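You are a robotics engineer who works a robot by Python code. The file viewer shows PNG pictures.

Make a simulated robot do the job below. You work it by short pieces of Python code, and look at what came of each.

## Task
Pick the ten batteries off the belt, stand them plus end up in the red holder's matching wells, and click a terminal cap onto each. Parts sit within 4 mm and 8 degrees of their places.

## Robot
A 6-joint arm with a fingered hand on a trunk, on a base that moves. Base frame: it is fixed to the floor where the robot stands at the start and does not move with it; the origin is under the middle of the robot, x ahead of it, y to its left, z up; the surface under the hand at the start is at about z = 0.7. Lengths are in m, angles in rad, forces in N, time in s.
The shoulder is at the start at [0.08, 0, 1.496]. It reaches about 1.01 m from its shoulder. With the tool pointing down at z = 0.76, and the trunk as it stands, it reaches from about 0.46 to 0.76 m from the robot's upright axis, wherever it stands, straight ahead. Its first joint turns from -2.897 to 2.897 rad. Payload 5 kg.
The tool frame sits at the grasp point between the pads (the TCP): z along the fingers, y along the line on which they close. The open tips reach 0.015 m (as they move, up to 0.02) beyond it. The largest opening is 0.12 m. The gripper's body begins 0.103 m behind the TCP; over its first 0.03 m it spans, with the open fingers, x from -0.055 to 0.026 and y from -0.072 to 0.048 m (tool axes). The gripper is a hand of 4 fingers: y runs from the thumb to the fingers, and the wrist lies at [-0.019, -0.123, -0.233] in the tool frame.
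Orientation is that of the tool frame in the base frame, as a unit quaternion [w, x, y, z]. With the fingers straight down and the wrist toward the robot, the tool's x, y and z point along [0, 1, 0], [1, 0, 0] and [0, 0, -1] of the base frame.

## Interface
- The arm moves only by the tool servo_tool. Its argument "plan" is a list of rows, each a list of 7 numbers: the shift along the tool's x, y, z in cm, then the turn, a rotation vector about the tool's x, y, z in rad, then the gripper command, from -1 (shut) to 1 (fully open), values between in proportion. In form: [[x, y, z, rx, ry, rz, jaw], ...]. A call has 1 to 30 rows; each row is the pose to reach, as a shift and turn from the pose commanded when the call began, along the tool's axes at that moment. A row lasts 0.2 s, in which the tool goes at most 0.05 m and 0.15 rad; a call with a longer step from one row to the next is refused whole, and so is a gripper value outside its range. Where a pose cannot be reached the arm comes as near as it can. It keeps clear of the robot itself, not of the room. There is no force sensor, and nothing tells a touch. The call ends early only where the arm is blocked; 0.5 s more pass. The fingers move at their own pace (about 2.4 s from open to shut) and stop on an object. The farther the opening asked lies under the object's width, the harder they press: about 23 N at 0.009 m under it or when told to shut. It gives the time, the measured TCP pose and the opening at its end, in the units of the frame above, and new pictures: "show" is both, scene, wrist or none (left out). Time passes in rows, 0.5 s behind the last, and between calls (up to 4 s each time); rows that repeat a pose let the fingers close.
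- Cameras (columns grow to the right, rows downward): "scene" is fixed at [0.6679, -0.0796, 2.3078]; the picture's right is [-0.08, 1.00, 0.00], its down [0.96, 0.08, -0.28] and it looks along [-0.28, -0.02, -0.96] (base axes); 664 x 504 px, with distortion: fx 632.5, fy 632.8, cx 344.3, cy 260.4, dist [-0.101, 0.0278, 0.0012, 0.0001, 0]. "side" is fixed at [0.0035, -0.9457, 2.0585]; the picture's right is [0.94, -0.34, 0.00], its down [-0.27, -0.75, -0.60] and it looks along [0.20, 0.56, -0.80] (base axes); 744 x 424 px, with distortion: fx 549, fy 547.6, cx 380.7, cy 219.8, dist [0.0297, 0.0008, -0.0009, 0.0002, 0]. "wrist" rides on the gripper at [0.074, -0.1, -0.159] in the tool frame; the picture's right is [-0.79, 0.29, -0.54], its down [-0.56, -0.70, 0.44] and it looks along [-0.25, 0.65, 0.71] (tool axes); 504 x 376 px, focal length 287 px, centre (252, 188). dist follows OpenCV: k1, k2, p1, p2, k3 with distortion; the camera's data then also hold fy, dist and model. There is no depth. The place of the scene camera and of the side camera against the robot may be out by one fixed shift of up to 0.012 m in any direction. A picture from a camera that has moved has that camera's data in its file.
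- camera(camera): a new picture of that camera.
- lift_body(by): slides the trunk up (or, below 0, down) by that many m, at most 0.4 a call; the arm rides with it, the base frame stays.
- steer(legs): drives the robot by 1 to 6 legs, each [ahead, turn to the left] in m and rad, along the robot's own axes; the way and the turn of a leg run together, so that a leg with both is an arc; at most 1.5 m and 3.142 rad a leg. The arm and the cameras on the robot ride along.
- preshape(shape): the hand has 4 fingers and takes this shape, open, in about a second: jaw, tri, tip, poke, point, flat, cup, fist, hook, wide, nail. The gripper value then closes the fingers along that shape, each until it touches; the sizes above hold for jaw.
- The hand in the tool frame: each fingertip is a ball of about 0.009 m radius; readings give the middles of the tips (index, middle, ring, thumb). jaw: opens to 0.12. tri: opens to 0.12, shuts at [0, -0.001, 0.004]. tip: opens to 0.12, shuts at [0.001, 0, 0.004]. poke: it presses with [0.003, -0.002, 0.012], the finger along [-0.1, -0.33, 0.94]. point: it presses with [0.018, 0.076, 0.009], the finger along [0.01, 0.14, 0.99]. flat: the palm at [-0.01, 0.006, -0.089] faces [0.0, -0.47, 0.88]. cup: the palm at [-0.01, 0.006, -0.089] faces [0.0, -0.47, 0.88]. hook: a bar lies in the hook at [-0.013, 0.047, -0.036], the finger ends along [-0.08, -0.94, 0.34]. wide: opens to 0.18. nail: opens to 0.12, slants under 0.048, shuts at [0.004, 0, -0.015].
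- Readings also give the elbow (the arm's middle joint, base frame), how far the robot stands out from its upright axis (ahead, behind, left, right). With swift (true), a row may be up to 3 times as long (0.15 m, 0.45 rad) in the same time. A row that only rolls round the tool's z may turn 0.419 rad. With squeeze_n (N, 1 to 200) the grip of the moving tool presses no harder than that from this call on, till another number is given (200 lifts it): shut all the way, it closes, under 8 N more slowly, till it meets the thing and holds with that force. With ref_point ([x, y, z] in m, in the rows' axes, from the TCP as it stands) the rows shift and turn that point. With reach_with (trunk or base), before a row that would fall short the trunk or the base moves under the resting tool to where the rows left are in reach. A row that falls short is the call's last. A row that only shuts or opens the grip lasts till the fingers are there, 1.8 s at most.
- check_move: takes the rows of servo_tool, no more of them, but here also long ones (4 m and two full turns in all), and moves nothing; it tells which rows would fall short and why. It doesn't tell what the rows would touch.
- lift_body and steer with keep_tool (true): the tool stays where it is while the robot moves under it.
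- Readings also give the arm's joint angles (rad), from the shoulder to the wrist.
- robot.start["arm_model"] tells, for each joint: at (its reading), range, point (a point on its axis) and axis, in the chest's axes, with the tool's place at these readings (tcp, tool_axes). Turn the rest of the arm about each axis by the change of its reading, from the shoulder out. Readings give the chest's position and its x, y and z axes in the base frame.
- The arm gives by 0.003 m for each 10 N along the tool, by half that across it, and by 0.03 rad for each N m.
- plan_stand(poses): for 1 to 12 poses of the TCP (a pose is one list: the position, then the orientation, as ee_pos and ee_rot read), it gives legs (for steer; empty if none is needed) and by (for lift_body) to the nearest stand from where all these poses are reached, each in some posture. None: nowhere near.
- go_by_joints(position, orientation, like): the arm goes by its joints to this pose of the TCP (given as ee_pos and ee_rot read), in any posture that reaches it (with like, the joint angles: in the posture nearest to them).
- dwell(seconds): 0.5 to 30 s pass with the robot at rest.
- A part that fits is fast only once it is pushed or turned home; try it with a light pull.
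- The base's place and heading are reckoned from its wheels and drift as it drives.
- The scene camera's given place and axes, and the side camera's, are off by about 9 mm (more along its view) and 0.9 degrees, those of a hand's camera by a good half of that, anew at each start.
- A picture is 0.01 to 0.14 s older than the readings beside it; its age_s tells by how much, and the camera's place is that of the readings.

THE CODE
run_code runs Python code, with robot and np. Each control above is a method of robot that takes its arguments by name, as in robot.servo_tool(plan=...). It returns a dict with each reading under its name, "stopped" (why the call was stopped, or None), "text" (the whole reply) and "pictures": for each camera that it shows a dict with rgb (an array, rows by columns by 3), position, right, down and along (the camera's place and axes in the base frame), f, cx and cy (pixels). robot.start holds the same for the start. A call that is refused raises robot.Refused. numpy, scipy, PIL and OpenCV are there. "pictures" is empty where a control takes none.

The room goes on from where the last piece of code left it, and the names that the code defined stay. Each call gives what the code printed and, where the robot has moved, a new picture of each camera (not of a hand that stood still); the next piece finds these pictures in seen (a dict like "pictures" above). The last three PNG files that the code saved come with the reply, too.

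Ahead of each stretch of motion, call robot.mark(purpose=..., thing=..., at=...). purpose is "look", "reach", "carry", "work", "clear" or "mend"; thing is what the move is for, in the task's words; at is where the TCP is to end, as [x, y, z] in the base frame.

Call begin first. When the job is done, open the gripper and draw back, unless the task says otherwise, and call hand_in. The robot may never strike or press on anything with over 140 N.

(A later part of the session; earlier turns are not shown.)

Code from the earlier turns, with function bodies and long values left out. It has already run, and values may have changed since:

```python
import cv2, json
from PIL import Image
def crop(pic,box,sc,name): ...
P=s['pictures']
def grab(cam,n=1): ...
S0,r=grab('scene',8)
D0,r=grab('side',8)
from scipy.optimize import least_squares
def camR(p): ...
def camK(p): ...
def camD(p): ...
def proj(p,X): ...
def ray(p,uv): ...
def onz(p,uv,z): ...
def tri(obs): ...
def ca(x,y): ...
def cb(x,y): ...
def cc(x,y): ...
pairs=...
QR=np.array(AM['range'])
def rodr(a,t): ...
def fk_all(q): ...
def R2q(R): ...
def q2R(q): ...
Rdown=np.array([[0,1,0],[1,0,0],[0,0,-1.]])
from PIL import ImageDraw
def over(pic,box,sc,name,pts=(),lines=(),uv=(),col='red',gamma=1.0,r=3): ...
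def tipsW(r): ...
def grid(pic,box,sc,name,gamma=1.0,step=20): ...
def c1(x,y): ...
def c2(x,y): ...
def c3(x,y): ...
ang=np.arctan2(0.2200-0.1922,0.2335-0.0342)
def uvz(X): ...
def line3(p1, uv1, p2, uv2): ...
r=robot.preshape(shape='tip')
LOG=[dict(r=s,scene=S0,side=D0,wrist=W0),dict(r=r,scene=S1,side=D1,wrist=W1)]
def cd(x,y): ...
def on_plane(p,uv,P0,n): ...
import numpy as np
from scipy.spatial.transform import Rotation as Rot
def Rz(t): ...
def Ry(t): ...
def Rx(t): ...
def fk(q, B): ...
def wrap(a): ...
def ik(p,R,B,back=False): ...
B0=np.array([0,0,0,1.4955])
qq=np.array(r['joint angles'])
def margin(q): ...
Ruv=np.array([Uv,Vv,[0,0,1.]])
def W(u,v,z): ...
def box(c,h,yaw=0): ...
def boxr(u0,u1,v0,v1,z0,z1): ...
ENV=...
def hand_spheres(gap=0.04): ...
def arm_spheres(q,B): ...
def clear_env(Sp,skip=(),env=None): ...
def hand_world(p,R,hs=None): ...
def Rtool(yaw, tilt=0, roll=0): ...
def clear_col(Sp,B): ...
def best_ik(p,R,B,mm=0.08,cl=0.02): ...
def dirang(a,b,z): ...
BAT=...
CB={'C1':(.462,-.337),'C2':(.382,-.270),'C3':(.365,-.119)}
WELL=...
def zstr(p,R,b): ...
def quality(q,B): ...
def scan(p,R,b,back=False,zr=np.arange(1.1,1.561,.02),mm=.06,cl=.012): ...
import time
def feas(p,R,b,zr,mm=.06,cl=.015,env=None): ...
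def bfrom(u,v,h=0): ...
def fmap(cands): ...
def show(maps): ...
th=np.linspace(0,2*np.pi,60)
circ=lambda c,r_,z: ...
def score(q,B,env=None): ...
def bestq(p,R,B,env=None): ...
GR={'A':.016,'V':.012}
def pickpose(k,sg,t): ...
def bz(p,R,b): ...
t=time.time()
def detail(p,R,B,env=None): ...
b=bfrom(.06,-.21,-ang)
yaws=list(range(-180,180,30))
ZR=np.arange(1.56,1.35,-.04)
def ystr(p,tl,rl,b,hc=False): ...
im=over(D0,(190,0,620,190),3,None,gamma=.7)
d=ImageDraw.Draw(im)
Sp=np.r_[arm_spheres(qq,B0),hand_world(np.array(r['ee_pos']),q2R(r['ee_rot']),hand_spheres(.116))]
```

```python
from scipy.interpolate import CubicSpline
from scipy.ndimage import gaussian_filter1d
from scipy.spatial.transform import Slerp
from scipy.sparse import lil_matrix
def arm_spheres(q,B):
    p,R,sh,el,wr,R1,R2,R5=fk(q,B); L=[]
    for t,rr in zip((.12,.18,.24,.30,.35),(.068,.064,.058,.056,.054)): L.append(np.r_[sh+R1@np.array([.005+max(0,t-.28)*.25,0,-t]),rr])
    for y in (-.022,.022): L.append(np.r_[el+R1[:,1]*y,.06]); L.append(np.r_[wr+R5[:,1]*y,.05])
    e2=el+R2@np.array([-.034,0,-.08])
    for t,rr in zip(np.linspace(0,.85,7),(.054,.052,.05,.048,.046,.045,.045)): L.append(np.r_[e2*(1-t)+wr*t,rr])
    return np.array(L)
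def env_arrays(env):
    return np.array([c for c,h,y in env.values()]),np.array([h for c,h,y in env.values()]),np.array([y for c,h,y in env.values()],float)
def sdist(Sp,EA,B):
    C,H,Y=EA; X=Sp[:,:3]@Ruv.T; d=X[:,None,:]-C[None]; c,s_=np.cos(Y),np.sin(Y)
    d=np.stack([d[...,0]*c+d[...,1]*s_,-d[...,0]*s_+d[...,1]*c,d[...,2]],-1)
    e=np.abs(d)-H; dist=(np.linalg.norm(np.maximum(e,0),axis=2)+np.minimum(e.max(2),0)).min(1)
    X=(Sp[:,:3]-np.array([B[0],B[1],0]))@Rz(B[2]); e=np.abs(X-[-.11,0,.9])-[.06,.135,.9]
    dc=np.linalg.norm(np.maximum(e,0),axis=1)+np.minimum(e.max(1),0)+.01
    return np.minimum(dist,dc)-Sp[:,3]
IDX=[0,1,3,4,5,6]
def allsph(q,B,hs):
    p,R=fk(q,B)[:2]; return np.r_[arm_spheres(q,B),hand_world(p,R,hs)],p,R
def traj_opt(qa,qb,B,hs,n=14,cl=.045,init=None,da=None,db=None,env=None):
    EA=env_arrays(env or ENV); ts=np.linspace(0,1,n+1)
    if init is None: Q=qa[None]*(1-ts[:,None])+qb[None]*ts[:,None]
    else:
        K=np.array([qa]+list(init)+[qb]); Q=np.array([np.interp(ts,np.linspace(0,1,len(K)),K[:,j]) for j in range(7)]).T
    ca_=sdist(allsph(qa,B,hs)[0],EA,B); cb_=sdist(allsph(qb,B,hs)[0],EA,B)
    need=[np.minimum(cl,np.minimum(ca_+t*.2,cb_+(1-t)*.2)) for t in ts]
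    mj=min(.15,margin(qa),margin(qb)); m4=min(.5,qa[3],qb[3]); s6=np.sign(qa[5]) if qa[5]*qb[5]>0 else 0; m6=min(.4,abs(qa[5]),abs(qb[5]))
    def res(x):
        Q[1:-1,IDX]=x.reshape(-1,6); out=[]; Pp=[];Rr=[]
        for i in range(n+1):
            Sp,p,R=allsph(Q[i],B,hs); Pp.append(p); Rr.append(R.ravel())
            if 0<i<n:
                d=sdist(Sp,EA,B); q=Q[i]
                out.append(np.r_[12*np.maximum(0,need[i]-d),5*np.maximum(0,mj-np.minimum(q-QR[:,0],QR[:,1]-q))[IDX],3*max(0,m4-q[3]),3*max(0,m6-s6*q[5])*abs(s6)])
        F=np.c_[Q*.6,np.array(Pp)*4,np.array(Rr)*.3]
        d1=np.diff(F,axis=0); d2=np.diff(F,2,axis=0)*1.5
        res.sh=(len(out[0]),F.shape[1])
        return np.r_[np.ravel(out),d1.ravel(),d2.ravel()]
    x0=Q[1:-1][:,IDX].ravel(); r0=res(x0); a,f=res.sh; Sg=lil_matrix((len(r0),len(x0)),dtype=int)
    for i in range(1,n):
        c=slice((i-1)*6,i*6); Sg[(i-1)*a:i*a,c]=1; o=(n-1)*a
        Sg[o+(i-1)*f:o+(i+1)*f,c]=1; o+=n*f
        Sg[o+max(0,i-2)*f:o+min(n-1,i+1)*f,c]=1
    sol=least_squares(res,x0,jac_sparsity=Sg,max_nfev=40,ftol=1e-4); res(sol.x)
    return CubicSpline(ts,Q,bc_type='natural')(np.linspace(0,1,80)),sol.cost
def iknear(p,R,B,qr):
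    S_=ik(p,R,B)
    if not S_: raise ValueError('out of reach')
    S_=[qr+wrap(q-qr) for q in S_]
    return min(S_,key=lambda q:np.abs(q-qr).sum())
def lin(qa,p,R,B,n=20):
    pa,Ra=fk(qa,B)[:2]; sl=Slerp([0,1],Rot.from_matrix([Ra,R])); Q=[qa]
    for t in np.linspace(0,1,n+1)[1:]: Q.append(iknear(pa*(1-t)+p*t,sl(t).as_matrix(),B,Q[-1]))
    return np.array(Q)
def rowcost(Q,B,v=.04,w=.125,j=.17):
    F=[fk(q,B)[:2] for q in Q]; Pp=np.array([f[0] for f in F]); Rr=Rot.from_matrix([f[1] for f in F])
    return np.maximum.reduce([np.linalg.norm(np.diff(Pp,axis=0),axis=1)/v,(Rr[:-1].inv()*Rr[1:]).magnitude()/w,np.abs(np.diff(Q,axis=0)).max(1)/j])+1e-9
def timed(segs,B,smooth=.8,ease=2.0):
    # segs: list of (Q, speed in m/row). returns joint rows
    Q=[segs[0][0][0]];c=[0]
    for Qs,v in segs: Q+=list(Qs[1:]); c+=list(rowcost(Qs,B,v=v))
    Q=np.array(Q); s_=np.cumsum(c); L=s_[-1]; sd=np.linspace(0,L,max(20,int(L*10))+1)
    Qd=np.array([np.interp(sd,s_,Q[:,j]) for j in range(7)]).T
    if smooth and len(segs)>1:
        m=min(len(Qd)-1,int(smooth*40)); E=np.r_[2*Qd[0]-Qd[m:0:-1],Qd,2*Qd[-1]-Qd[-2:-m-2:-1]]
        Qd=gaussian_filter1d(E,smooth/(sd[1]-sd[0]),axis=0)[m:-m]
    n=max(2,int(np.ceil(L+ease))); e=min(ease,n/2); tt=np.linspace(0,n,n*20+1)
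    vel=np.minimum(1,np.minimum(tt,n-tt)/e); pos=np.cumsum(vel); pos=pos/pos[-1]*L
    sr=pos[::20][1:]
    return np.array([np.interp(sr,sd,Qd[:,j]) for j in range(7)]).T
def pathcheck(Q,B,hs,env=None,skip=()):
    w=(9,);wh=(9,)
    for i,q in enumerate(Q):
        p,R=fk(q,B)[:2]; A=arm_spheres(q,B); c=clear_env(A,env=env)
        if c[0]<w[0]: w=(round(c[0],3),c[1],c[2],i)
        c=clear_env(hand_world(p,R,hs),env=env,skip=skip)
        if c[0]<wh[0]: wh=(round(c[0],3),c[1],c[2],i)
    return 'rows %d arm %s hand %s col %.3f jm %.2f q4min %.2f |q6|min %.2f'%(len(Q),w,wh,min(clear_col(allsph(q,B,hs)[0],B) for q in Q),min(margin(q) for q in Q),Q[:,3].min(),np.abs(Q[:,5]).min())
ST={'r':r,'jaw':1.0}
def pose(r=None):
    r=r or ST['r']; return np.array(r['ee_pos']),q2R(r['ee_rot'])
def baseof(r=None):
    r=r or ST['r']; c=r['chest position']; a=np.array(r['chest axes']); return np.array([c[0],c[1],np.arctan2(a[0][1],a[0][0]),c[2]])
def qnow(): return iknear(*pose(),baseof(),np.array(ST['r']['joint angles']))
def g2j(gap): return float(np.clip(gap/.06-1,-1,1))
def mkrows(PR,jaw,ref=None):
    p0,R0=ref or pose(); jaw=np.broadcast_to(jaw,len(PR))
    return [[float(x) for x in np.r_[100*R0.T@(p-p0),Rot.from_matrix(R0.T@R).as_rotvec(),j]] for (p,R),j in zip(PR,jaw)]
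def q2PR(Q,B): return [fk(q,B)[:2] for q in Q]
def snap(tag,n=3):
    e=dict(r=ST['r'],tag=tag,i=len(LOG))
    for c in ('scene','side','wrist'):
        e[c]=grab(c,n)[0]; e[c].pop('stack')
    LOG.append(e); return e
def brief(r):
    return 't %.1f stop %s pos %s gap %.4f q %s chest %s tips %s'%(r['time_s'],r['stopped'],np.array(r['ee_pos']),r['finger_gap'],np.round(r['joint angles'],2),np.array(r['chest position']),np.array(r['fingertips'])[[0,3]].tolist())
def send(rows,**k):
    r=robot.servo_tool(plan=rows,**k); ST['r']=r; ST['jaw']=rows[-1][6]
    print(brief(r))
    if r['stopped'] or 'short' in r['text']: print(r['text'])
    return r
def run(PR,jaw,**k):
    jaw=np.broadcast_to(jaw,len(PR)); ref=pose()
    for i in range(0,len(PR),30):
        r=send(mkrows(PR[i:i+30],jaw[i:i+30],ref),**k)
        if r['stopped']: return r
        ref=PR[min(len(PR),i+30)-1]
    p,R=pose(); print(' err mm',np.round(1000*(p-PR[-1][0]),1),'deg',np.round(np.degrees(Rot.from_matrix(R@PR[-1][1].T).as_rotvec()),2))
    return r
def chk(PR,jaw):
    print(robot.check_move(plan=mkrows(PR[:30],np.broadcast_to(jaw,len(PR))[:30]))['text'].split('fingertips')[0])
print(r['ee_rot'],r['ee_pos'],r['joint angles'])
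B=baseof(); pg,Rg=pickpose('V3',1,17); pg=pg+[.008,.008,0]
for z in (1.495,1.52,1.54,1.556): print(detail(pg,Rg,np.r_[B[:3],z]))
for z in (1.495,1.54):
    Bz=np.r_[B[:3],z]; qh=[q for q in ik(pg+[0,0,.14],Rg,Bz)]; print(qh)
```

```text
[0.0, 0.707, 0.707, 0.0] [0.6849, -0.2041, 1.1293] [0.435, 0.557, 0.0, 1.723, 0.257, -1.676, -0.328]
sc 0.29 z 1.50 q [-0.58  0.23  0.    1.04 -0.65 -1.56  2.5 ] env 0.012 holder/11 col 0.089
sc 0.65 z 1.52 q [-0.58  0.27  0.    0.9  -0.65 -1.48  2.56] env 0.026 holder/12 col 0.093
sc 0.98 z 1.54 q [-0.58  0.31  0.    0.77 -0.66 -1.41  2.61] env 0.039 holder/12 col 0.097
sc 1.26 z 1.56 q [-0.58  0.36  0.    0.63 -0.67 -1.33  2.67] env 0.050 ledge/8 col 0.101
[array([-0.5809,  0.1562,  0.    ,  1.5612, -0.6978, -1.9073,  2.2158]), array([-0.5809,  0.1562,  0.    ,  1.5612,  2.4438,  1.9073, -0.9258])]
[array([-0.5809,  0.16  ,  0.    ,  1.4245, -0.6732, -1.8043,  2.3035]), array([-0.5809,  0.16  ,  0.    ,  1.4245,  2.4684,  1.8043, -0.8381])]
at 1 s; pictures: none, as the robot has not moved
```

```python
robot.mark(purpose='reach',thing='9 V battery',at=list(map(float,pg)))
ST['r']=robot.lift_body(by=0.05); print(brief(ST['r'])); snap('lift')
B=baseof(); qa=qnow(); qh=iknear(pg+[0,0,.13],Rg,B,np.array([-.58,.16,0,1.4,-.67,-1.8,2.3]))
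hs=hand_spheres(.08)
Q,c=traj_opt(qa,qh,B,hs); print(c)
Qa=timed([(Q[:50],.04)],B); print(pathcheck(Qa,B,hs)); Qrest=Q[49:]
PR=q2PR(Qa,B); print([np.round(uvz(p),2).tolist() for p,R in PR]); chk(PR,0)
run(PR,np.linspace(1,g2j(.045),len(PR)+1)[1:]); e=snap('mid')
```

```text
t 2.1 stop None pos [ 0.684  -0.2064  1.1788] gap 0.1161 q [ 0.44  0.56  0.    1.72  0.26 -1.67 -0.33] chest [-0.0001  0.0005  1.5458] tips [[-0.0001, 0.0642, 0.0052], [-0.0006, -0.0704, 0.0019]]
0.2728451436141027
rows 13 arm (0.132, 'holder', 7, 12) hand (0.206, 'tomato', 12, 12) col 0.095 jm 0.26 q4min 1.67 |q6|min 1.68
[[0.7, -0.11, 1.17], [0.7, -0.09, 1.16], [0.69, -0.08, 1.14], [0.68, -0.06, 1.13], [0.67, -0.04, 1.11], [0.66, -0.03, 1.09], [0.65, -0.01, 1.08], [0.64, 0.01, 1.06], [0.63, 0.03, 1.04], [0.62, 0.04, 1.02], [0.61, 0.06, 1.0], [0.6, 0.07, 0.99], [0.59, 0.08, 0.99]]
every row is in reach

t 5.2 stop None pos [ 0.5995 -0.0031  0.9845] gap 0.0426 q [-0.14  0.24  0.    1.67 -0.46 -1.74  1.25] chest [-0.0001  0.0007  1.5458] tips [[0.001, 0.0271, 0.0048], [0.0, -0.032, 0.0035]]
 err mm [ 1.1  1.4 -0.9] deg [-0.19 -0.07  0.23]
at 5 s; pictures: scene, wrist, side
```

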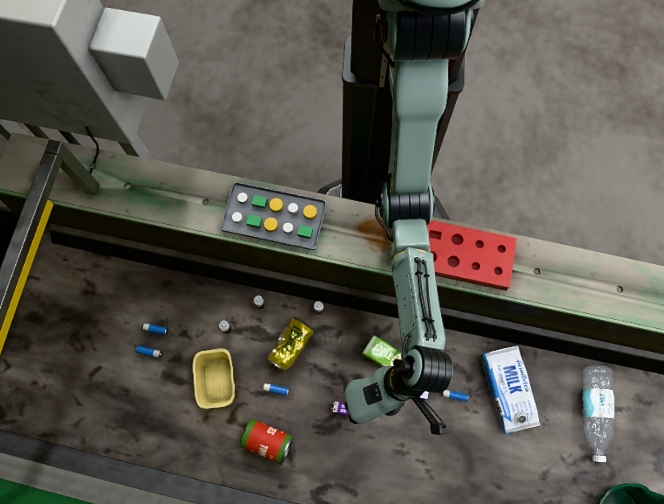

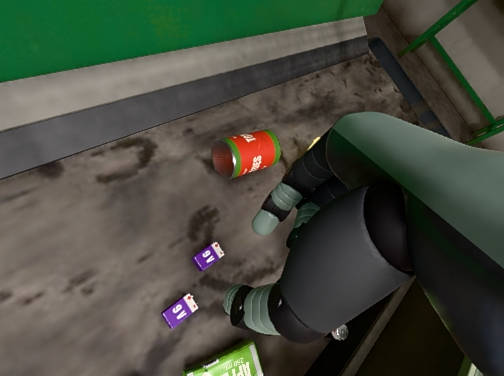

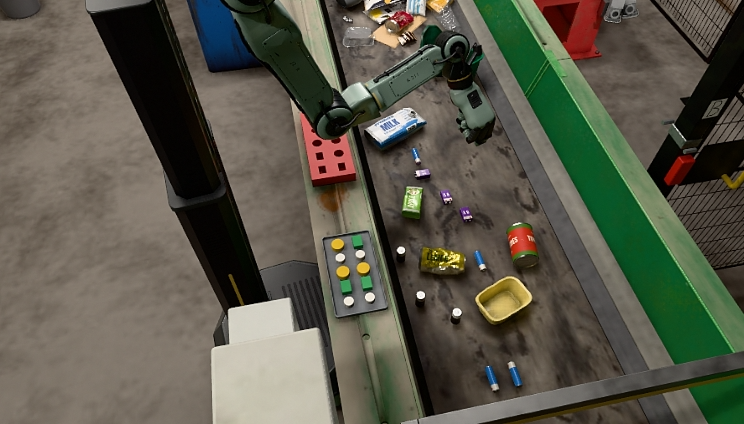

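```python
for e in LOG:
    r_=e['r']; p,R=pose(r_); w=e['wrist']; Rc=camR(w)
    pf,Rf=fk(np.array(r_['joint angles']),np.array([0,0,0,r_['chest position'][2]]))[:2]
    print('cam in tool',R.T@(w['position']-p),'rot',np.degrees(Rot.from_matrix(R.T@Rc.T@(q2R(LOG[0]['r']['ee_rot']).T@camR(LOG[0]['wrist']).T).T).as_rotvec()).round(2),'| fk-ee',1000*(pf-p),np.degrees(Rot.from_matrix(Rf@R.T).as_rotvec()).round(2),r_['robot x, y, heading'],r_['chest position'],r_['ee_rot'],r_['joint angles'],r_['elbow'])
    print('    cam in fk tool',Rf.T@(w['position']-pf))
a=LOG[1]['scene']['rgb'].astype(int); 
print([grab('wrist')[0]['position'] for i in range(3)])
print(robot.camera(camera='wrist').keys())
over(LOG[-1]['wrist'],(120,100,420,376),4,'a.png',tipsW(LOG[-1]['r']),r=6,gamma=.7)
over(LOG[-1]['scene'],(120,270,490,470),4,'b.png',tipsW(LOG[-1]['r']),r=6,gamma=.8)
```

```text
cam in tool [ 0.0721 -0.0998 -0.1601] rot [0. 0. 0.] | fk-ee [-0.3842 -0.3219 -0.1721] [-0.03 -0.05  0.02] [0.0013, 0.0032, 0.001] [-0.0004, -0.0002, 1.4952] [0.0, 0.707, 0.707, 0.0] [0.435, 0.557, 0.0, 1.723, 0.258, -1.676, -0.328] [0.3033, -0.1021, 1.1728]
    cam in fk tool [ 0.0724 -0.0992 -0.1604]
cam in tool [ 0.0722 -0.0998 -0.1601] rot [-0.02 -0.02  0.02] | fk-ee [-0.2461 -0.5623 -0.3247] [-0.07 -0.03 -0.02] [0.0013, 0.0032, 0.001] [-0.0006, -0.0002, 1.4952] [0.0, 0.707, 0.707, 0.0] [0.435, 0.557, 0.0, 1.723, 0.257, -1.676, -0.328] [0.3033, -0.1021, 1.1728]
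    cam in fk tool [ 0.0725 -0.0995 -0.1606]
cam in tool [ 0.0747 -0.0984 -0.1593] rot [-0.12 -0.09 -0.04] | fk-ee [ 0.2186  1.5507 -0.9917] [ 0.04  0.05 -0.06] [0.0013, 0.0032, 0.001] [-0.0001, 0.0005, 1.5458] [0.0, 0.707, 0.707, 0.0] [0.436, 0.555, 0.0, 1.721, 0.258, -1.674, -0.328] [0.3023, -0.1024, 1.2238]
    cam in fk tool [ 0.0732 -0.0988 -0.1602]
cam in tool [ 0.0739 -0.101  -0.1591] rot [-0.05  0.05  0.01] | fk-ee [-1.2527  0.6446 -0.5614] [ 0.01 -0.05  0.02] [0.0013, 0.0032, 0.001] [-0.0001, 0.0007, 1.5458] [-0.089, 0.981, 0.174, 0.005] [-0.136, 0.237, 0.0, 1.667, -0.459, -1.738, 1.253] [0.21, 0.0154, 1.1613]
    cam in fk tool [ 0.075  -0.1    -0.1597]
[array([0.6377, 0.0873, 1.1615]), array([0.6377, 0.0873, 1.1615]), array([0.6377, 0.0873, 1.1615])]
dict_keys(['stopped', 'text', 'taken', 'pictures'])
at 5 s; pictures: a.png, b.png
```

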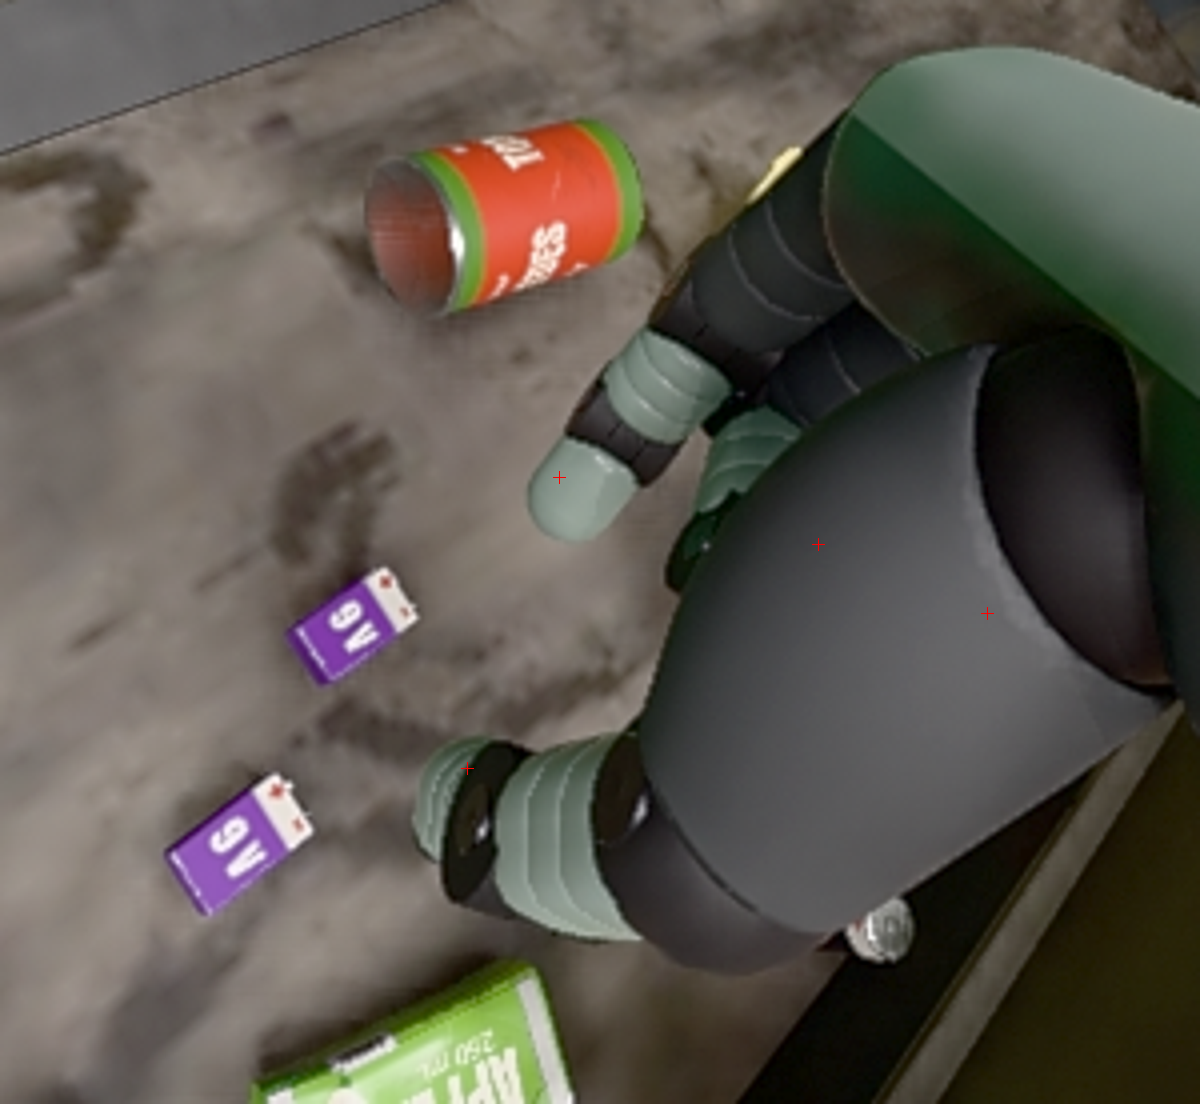

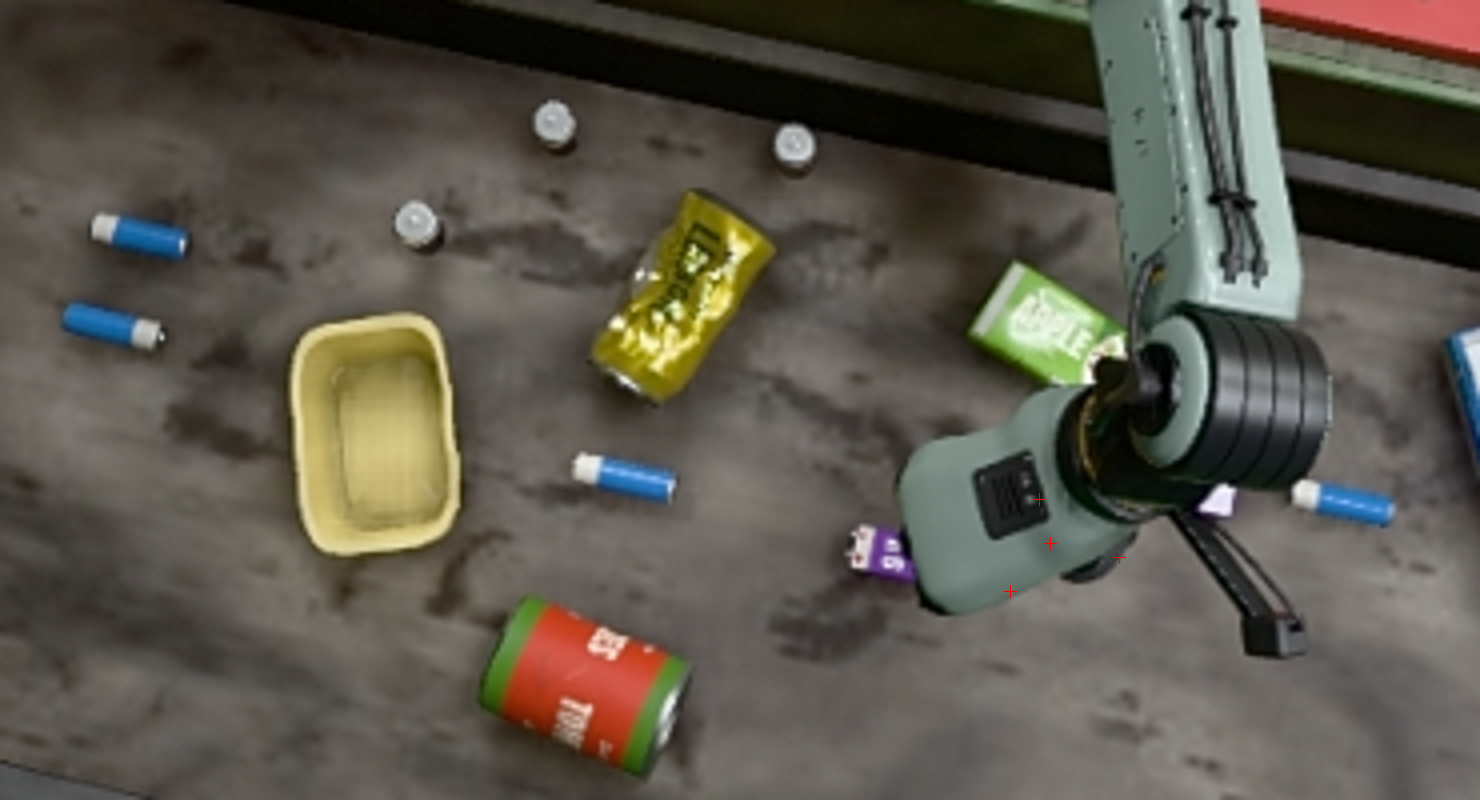

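```python
CAMT=np.array([0.0737,-0.0997,-0.1594])
def measured(e):
    r_=e['r']; p,R=pose(r_); w=e['wrist']
    return p,w['position']-R@CAMT
c0=np.array([0.6848,-0.2043,1.1290])
for e,dz in zip(LOG[:3],(0,0,.05)): e['cmd']=(c0+[0,0,dz],Rdown.copy())
pr,Rr=pose(LOG[2]['r']); pl,Rl=PR[-1]
ST['cmd']=(LOG[2]['cmd'][0]+Rdown@Rr.T@(pl-pr),Rdown@Rr.T@Rl); LOG[3]['cmd']=ST['cmd']
ST['base']=np.array([0,0,0,1.5455]); ST['epoch']=0
for e in LOG: e['epoch']=0
def mkrows(PR,jaw,ref=None):
    p0,R0=ref or ST['cmd']; jaw=np.broadcast_to(jaw,len(PR))
    return [[float(x) for x in np.r_[100*R0.T@(p-p0),Rot.from_matrix(R0.T@R).as_rotvec(),j]] for (p,R),j in zip(PR,jaw)]
def run(PR,jaw,**k):
    jaw=np.broadcast_to(jaw,len(PR))
    for i in range(0,len(PR),30):
        r=send(mkrows(PR[i:i+30],jaw[i:i+30]),**k)
        if r['stopped']:
            ST['cmd']=pose(); print('STOPPED'); return r
        ST['cmd']=PR[min(len(PR),i+30)-1]
    p,R=pose(); print(' err mm',np.round(1000*(p-PR[-1][0]),1),'deg',np.round(np.degrees(Rot.from_matrix(R@PR[-1][1].T).as_rotvec()),2))
    return r
def snap(tag,n=3):
    e=dict(r=ST['r'],tag=tag,i=len(LOG),cmd=ST['cmd'],epoch=ST['epoch'],jaw=ST['jaw'])
    for c in ('scene','side','wrist'):
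        e[c]=grab(c,n)[0]; e[c].pop('stack')
    LOG.append(e); return e
def qnow(): return iknear(*ST['cmd'],ST['base'],np.array(ST['r']['joint angles']))
B=ST['base']; qa=qnow(); qh=iknear(pg+[0,0,.10],Rg,B,Qrest[-1]); hs=hand_spheres(.045)
Q,c=traj_opt(qa,qh,B,hs,n=8); Qa=timed([(Q,.04)],B); print(pathcheck(Qa,B,hs))
PR=q2PR(Qa,B); chk(PR,0)
run(PR,g2j(.045)); e=snap('V3 hover')
for e in LOG: print(np.round(1000*(np.array(measured(e))-e['cmd'][0]),1).tolist())
```

```text
rows 9 arm (0.08, 'holder', 11, 8) hand (0.081, 'juice', 9, 8) col 0.084 jm 0.26 q4min 1.26 |q6|min 1.69
every row is in reach

t 7.4 stop None pos [0.5183 0.108  0.8535] gap 0.0458 q [-0.58  0.18  0.    1.26 -0.66 -1.69  2.4 ] chest [-0.0004  0.0005  1.5458] tips [[0.0013, 0.0315, 0.0045], [0.0003, -0.033, 0.003]]
 err mm [-0.6 -1.4  0.5] deg [-0.16 -0.06 -0.32]
[[0.3, 0.2, 0.2], [0.2, -1.4, 0.9]]
[[0.1, 0.2, 0.3], [0.0, -1.3, 1.0]]
[[-0.8, -2.1, -0.2], [0.5, -1.1, -0.3]]
[[0.3, -0.7, -1.1], [0.0, 0.7, -1.2]]
[[-0.6, -1.4, 0.5], [1.2, -0.6, -0.2]]
at 7 s; pictures: scene, wrist, side
```

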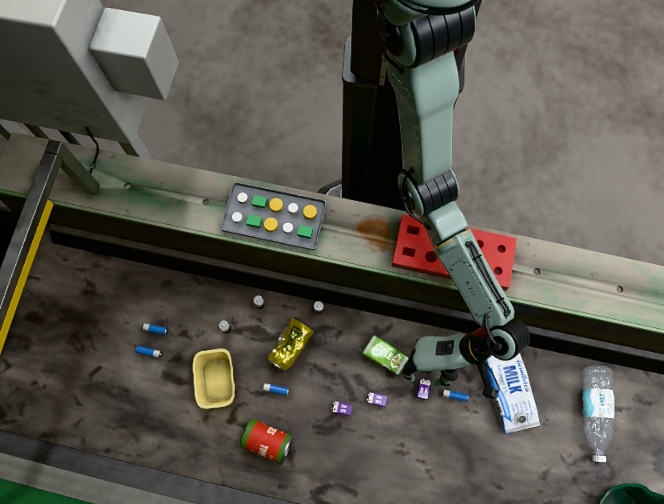

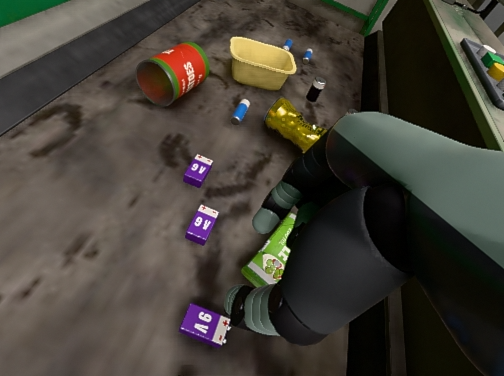

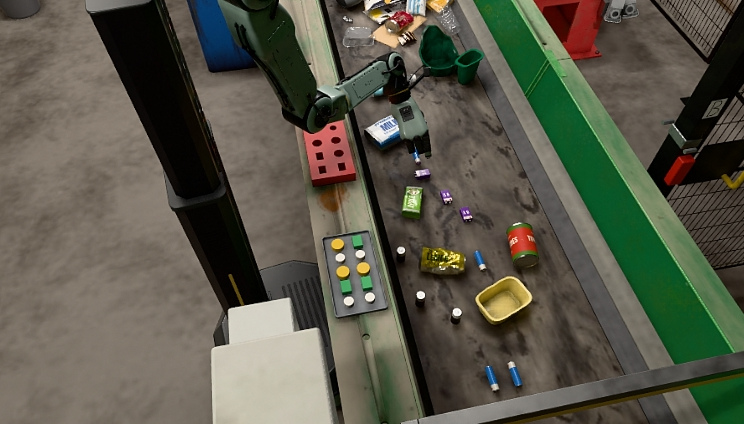

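```python
# nominal camera-in-tool
Rs=[q2R(e['r']['ee_rot']).T@camR(e['wrist']).T for e in LOG]
RCT0=Rot.from_matrix(Rs).mean().as_matrix(); print(RCT0.T)
CAL={'he':np.zeros(6),'scene':np.zeros(6),'side':np.zeros(6),'zb':0.74}
rv=lambda v:Rot.from_rotvec(v).as_matrix()
def mkcam(pic,pos,Rcw):
    d=dict(pic); d['position']=pos; d['right'],d['down'],d['along']=Rcw.T; return d
def fixcam(name,pic,x=None):
    x=CAL[name] if x is None else x; b=P[name]
    return mkcam(pic,b['position']+x[:3],rv(x[3:])@camR(b).T)
def tool_read(e):
    r_=e['r']; p,R=pose(r_); w=e['wrist']
    Rm=Rot.from_matrix([R,camR(w).T@RCT0.T,camR(w).T@RCT0.T]).mean().as_matrix()
    pm=(p+w['position']-Rm@CAMT)/2
    return (pm*0.55+e['cmd'][0]*0.45 if np.linalg.norm(pm-e['cmd'][0])<.003 else pm),Rm
def he_cam(pic,p,R,x=None):
    x=CAL['he'] if x is None else x
    return mkcam(pic,p+R@(CAMT+x[:3]),R@rv(x[3:])@RCT0)
def wcam(e): return he_cam(e['wrist'],*(e.get('tool') or tool_read(e)))
def tcam(e): return he_cam(e['wrist'],np.zeros(3),np.eye(3))
SB=dict(S0); SB['rgb']=np.median([LOG[i]['scene']['rgb'] for i in (0,3,4)],0).astype(np.uint8); SB.pop('stack',0)
DB=dict(D0); DB['rgb']=np.median([LOG[i]['side']['rgb'] for i in (0,3,4)],0).astype(np.uint8); DB.pop('stack',0)
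def handmask(e):
    m=np.zeros((376,504),np.uint8)
    cv2.fillPoly(m,[np.array([(504,145),(440,128),(385,106),(340,106),(318,130),(275,180),(243,215),(250,245),(215,285),(215,322),(195,345),(195,376),(504,376)])],1)
    return m
def ortho(cam,z,u0,u1,v0,v1,res,img=None,mask=None):
    uu,vv=np.meshgrid(np.arange(u0,u1,res),np.arange(v0,v1,res),indexing='ij')
    X=np.stack([uu.ravel(),vv.ravel(),np.full(uu.size,z)],1)@Ruv
    w=proj(cam,X).astype(np.float32); dep=(X-cam['position'])@cam['along']
    cosang=dep/np.linalg.norm(X-cam['position'],axis=1)
    img=cam['rgb'] if img is None else img; H_,W_=img.shape[:2]
    ok=(cosang>.6)&(w[:,0]>2)&(w[:,0]<W_-3)&(w[:,1]>2)&(w[:,1]<H_-3)
    w[~ok]=0; mx=w[:,0].reshape(uu.shape); my=w[:,1].reshape(uu.shape)
    o=cv2.remap(img,mx,my,cv2.INTER_CUBIC); ok=ok.reshape(uu.shape)
    if mask is not None: ok&=cv2.remap(mask,mx,my,cv2.INTER_NEAREST)==0
    return o,ok
def objmask(img,dil=5):
    hsv=cv2.cvtColor(img,cv2.COLOR_RGB2HSV); m=((hsv[...,1]>95)&(hsv[...,2]>70))|(hsv[...,2]>178)|(hsv[...,2]<22)
    return cv2.dilate(m.astype(np.uint8),np.ones((dil,dil),np.uint8))
def hp(o,ok,res):
    g=np.log(o.astype(np.float32).mean(2)+10); w=ok.astype(np.float32)
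    f=lambda s_:cv2.GaussianBlur(g*w,(0,0),s_/res)/(cv2.GaussianBlur(w,(0,0),s_/res)+1e-6)
    return ((f(.0022)-f(.012))*w).astype(np.float32)
RES=.0015; REG=(.36,.81,-.62,.45)
def beltprep(cam,mask=None):
    m=objmask(cam['rgb']); 
    if mask is not None: m=m|mask
    o,ok=ortho(cam,CAL['zb'],*REG,RES,mask=m); return o,ok,hp(o,ok,RES)
def match(A,Bm,srch,h=18,step=20,thr=.8):
    out=[]; (oa,ka,ha),(ob,kb,hb)=A,Bm; H_,W_=ha.shape
    hbp=cv2.copyMakeBorder(hb,srch,srch,srch,srch,cv2.BORDER_CONSTANT,value=0)
    for i in range(h,H_-h,step):
        for j in range(h,W_-h,step):
            if ka[i-h:i+h+1,j-h:j+h+1].mean()<.97 or kb[i-h:i+h+1,j-h:j+h+1].mean()<.97: continue
            T=ha[i-h:i+h+1,j-h:j+h+1]
            if T.std()<.012: continue
            c=cv2.matchTemplate(hbp[i-h:i+h+1+2*srch,j-h:j+h+1+2*srch],T,cv2.TM_CCOEFF_NORMED)
            a,b=np.unravel_index(c.argmax(),c.shape)
            if c[a,b]<thr or min(a,b)==0 or max(a,b)==2*srch: continue
            g=np.array([c[a+1,b]-c[a-1,b],c[a,b+1]-c[a,b-1]])/2
            hxy=(c[a+1,b+1]+c[a-1,b-1]-c[a+1,b-1]-c[a-1,b+1])/4
            Hh=np.array([[c[a+1,b]+c[a-1,b]-2*c[a,b],hxy],[hxy,c[a,b+1]+c[a,b-1]-2*c[a,b]]])
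            ev=np.linalg.eigvalsh(-Hh)
            if ev[0]<.008: continue
            d=-np.linalg.solve(Hh,g)
            if np.abs(d).max()>1.2: continue
            out.append((i,j,i+a-srch+d[0],j+b-srch+d[1],c[a,b]))
    return np.array(out).reshape(-1,5)
def ij2X(ij): return np.c_[REG[0]+ij[:,0]*RES,REG[2]+ij[:,1]*RES,np.full(len(ij),CAL['zb'])]@Ruv
def getcam(k):
    if k=='scene': return fixcam('scene',SB)
    if k=='side': return fixcam('side',DB)
    return wcam(LOG[k])
def belt_matches(prs,srch):
    ks={k for p_ in prs for k in p_}; cams={k:getcam(k) for k in ks}
    pre={k:beltprep(cams[k],None if isinstance(k,str) else handmask(LOG[k])) for k in ks}; out={}
    for a,b in prs:
        m=match(pre[a],pre[b],srch)
        if len(m): out[(a,b)]=(proj(cams[a],ij2X(m[:,:2])),proj(cams[b],ij2X(m[:,2:4]))); print(a,b,len(m),'shift mm',np.median(m[:,2:4]-m[:,:2],0)*RES*1000,'sd',np.std(m[:,2:4]-m[:,:2],0)*RES*1000)
    return out,pre
prs=[('scene','side'),('scene',1),('scene',3),('scene',4),(3,4),(1,3),(1,4),('side',3),('side',4)]
MB,pre=belt_matches(prs,18)
Image.fromarray(np.vstack([pre[k][0]*np.where(pre[k][1],1,.4)[...,None] for k in ('scene','side',1,3,4)]).astype(np.uint8)).save('a.png')
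```

```text
[[-0.7896  0.2877 -0.542 ]
 [-0.5592 -0.7009  0.4427]
 [-0.2526  0.6526  0.7143]]
scene side 147 shift mm [-0.0038 -1.8149] sd [3.2116 1.7573]
scene 1 24 shift mm [-7.1881  8.6208] sd [2.4535 2.762 ]
scene 3 15 shift mm [-3.842  23.9194] sd [2.7104 1.5855]
3 4 39 shift mm [-12.9024  19.5337] sd [3.3335 3.3828]
1 3 2 shift mm [-3.8629 25.4426] sd [0.1009 0.6288]
side 3 9 shift mm [-4.6495 24.8721] sd [3.0306 0.9641]
at 7 s; pictures: a.png
```

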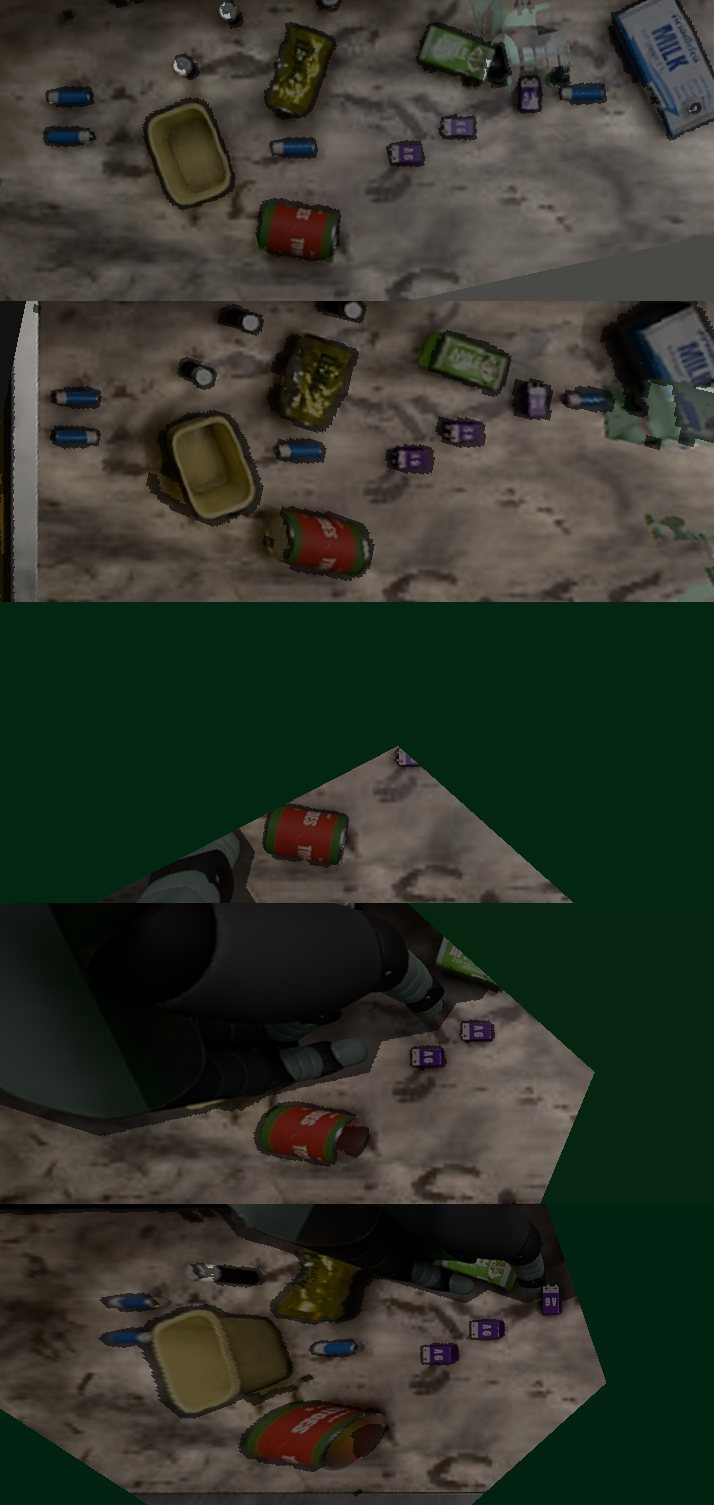

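```python
TIPOBS=[(3,0,(263.0,223.5))]
PAIRS=[v for k,v in pairs.items() if k[0] in 'wc' or k.startswith('h_')]
def bundle(MB,extra=None):
    ids=sorted({k for p_ in MB for k in p_ if not isinstance(k,str)})
    TR={i:tool_read(LOG[i]) for i in ids}
    x0=np.r_[CAL['he'],CAL['scene'],CAL['side'],CAL['zb'],np.zeros(6*len(ids))]
    # camera-frame rays, fixed
    def crays(k,uv):
        c=getcam(k); return ray(c,uv)@camR(c).T
    CR={pr:(crays(pr[0],a),crays(pr[1],b)) for pr,(a,b) in MB.items()}
    PA=crays('scene',[a for a,b in PAIRS]); PB=crays('side',[b for a,b in PAIRS])
    def unpack(x):
        C={'scene':fixcam('scene',SB,x[6:12]),'side':fixcam('side',DB,x[12:18])}; T={}
        for n,i in enumerate(ids):
            d=x[19+6*n:25+6*n]; T[i]=(TR[i][0]+d[:3],rv(d[3:])@TR[i][1]); C[i]=he_cam(LOG[i]['wrist'],*T[i],x[:6])
        return C,T
    def res(x,rep=False):
        C,T=unpack(x); out=[x[:3]/.004,x[3:6]/.006,x[6:9]/.009,x[9:12]/.011,x[12:15]/.009,x[15:18]/.011]
        for n in range(len(ids)): out+=[x[19+6*n:22+6*n]/.0006,x[22+6*n:25+6*n]/.0009]
        for (a,b),(ra,rb) in CR.items():
            Xs=[]
            for k,rr in ((a,ra),(b,rb)):
                d=rr@camR(C[k]); Xs.append(C[k]['position']+d*((x[18]-C[k]['position'][2])/d[:,2])[:,None])
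            e_=(Xs[0]-Xs[1])[:,:2]
            if rep: print(a,b,len(e_),'rms mm',np.round(1000*np.sqrt(np.median(e_**2,0))*1.48,2))
            out.append(e_.ravel()/.0012)
        da=PA@camR(C['scene']); db=PB@camR(C['side']); n_=np.cross(da,db); n_/=np.linalg.norm(n_,axis=1,keepdims=True)
        out.append(n_@(C['scene']['position']-C['side']['position'])/.0012)
        for i,f,uv in TIPOBS:
            out.append((proj(he_cam(LOG[i]['wrist'],np.zeros(3),np.eye(3),x[:6]),LOG[i]['r']['fingertips'][f])[0]-uv)/1.6)
            if rep: print('tip',out[-1]*1.6)
        return np.concatenate(out)
    sol=least_squares(res,x0,loss='soft_l1',f_scale=1.5,x_scale=.001); x=sol.x; res(x,True)
    CAL.update(he=x[:6],scene=x[6:12],side=x[12:18],zb=x[18]); C,T=unpack(x)
    for i in ids: LOG[i]['tool']=T[i]
    sd=np.sqrt(np.diag(np.linalg.inv(sol.jac.T@sol.jac)))
    print(CAL); print('sd',sd[:19]); print('tool corr',np.round(1000*x[19:].reshape(-1,6),1))
bundle(MB)
for it in range(2):
    MB,pre=belt_matches(prs,6); bundle(MB)
```

```text
scene side 147 rms mm [0.19 0.26]
scene 1 24 rms mm [0.94 0.52]
scene 3 15 rms mm [0.81 1.05]
3 4 39 rms mm [0.86 0.43]
1 3 2 rms mm [0.38 1.16]
side 3 9 rms mm [0.62 0.89]
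tip [-1.268   0.2406]
{'he': array([ 0.002 ,  0.0006,  0.001 , -0.0072,  0.0086,  0.0009]), 'scene': array([-0.0009,  0.0015, -0.0047,  0.0112, -0.0057, -0.0038]), 'side': array([-0.0025, -0.0021, -0.0082, -0.0011, -0.001 ,  0.0074]), 'zb': 0.6998858869867175}
sd [0.0018 0.002  0.0021 0.0038 0.0033 0.0039 0.0046 0.0037 0.0049 0.0022 0.0029 0.0039 0.0047 0.005  0.0045 0.0009 0.0015 0.0039 0.0025]
tool corr [[ 0.1  0.1  0.1  0.2 -0.1 -0.1]
 [-0.2 -0.6 -0.2 -0.4  0.1 -0.4]
 [ 0.1  0.4  0.2  0.1 -0.1  0.6]]
scene side 152 shift mm [-0.0122 -0.068 ] sd [0.2917 0.6812]
scene 1 26 shift mm [ 0.0318 -0.0737] sd [0.2068 0.4415]
scene 3 79 shift mm [0.2592 1.2268] sd [0.4273 1.9727]
scene 4 104 shift mm [0.2556 1.5908] sd [0.5513 1.0428]
3 4 67 shift mm [-0.1165 -0.1226] sd [0.3283 1.5568]
1 3 30 shift mm [-0.1256  1.0647] sd [0.2038 0.4994]
1 4 28 shift mm [-0.2654  0.9268] sd [0.3074 0.5165]
side 3 65 shift mm [0.2126 0.9278] sd [0.3413 1.6661]
side 4 69 shift mm [0.2528 0.9807] sd [0.6438 1.039 ]
scene side 152 rms mm [0.13 0.21]
scene 1 26 rms mm [0.12 0.24]
scene 3 79 rms mm [0.19 0.24]
scene 4 104 rms mm [0.21 0.33]
3 4 67 rms mm [0.14 0.25]
1 3 30 rms mm [0.21 0.32]
1 4 28 rms mm [0.19 0.4 ]
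side 3 65 rms mm [0.17 0.3 ]
side 4 69 rms mm [0.22 0.31]
tip [-1.5314  0.6562]
{'he': array([ 0.0035,  0.0002, -0.0003, -0.0073,  0.0065,  0.0055]), 'scene': array([-0.0005,  0.0012, -0.0046,  0.0113, -0.0056, -0.0066]), 'side': array([-0.0044, -0.0011, -0.0083, -0.001 , -0.0007,  0.0048]), 'zb': 0.698879943883784}
sd [0.0011 0.0011 0.002  0.0012 0.0009 0.0033 0.004  0.0031 0.0045 0.0018 0.0024 0.0033 0.0041 0.0043 0.0041 0.0007 0.0013 0.0033 0.0023]
tool corr [[ 0.   0.1 -0.1  0.   0.  -0.2]
 [ 0.1 -0.6 -0.1 -1.3 -0.1 -1.2]
 [-0.1  0.4  0.2  0.5 -0.2  2.4]]
scene side 154 shift mm [ 0.0377 -0.0326] sd [0.2924 0.6692]
scene 1 26 shift mm [-0.017  -0.0273] sd [0.1057 0.3887]
scene 3 78 shift mm [-0.004   0.0099] sd [0.3477 0.3793]
scene 4 101 shift mm [-0.0515  0.0618] sd [0.2268 0.4071]
3 4 67 shift mm [-0.0165 -0.0518] sd [0.172  0.3344]
1 3 30 shift mm [-0.0756 -0.0153] sd [0.2117 0.3715]
1 4 28 shift mm [-0.0517 -0.0573] sd [0.2951 0.3719]
side 3 66 shift mm [0.0031 0.0166] sd [0.1765 0.3279]
side 4 69 shift mm [ 0.0269 -0.0529] sd [0.2372 0.5164]
scene side 154 rms mm [0.15 0.24]
scene 1 26 rms mm [0.1  0.19]
scene 3 78 rms mm [0.15 0.23]
scene 4 101 rms mm [0.18 0.29]
3 4 67 rms mm [0.11 0.22]
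1 3 30 rms mm [0.22 0.32]
1 4 28 rms mm [0.24 0.36]
side 3 66 rms mm [0.14 0.27]
side 4 69 rms mm [0.2  0.32]
tip [-1.4372  0.6802]
{'he': array([ 0.0036,  0.0001, -0.0003, -0.0075,  0.0063,  0.0056]), 'scene': array([-0.0011,  0.0008, -0.0044,  0.0116, -0.006 , -0.0067]), 'side': array([-0.0045, -0.0011, -0.008 , -0.001 , -0.0006,  0.0047]), 'zb': 0.6990061275981236}
sd [0.0011 0.0011 0.0019 0.0012 0.0009 0.0033 0.004  0.0031 0.0045 0.0018 0.0024 0.0033 0.0041 0.0043 0.0041 0.0007 0.0013 0.0033 0.0023]
tool corr [[ 0.   0.1 -0.1  0.1  0.  -0.2]
 [ 0.1 -0.6 -0.1 -1.3  0.  -1.2]
 [-0.1  0.4  0.2  0.4 -0.3  2.3]]
at 7 s; pictures: none, as the robot has not moved
```

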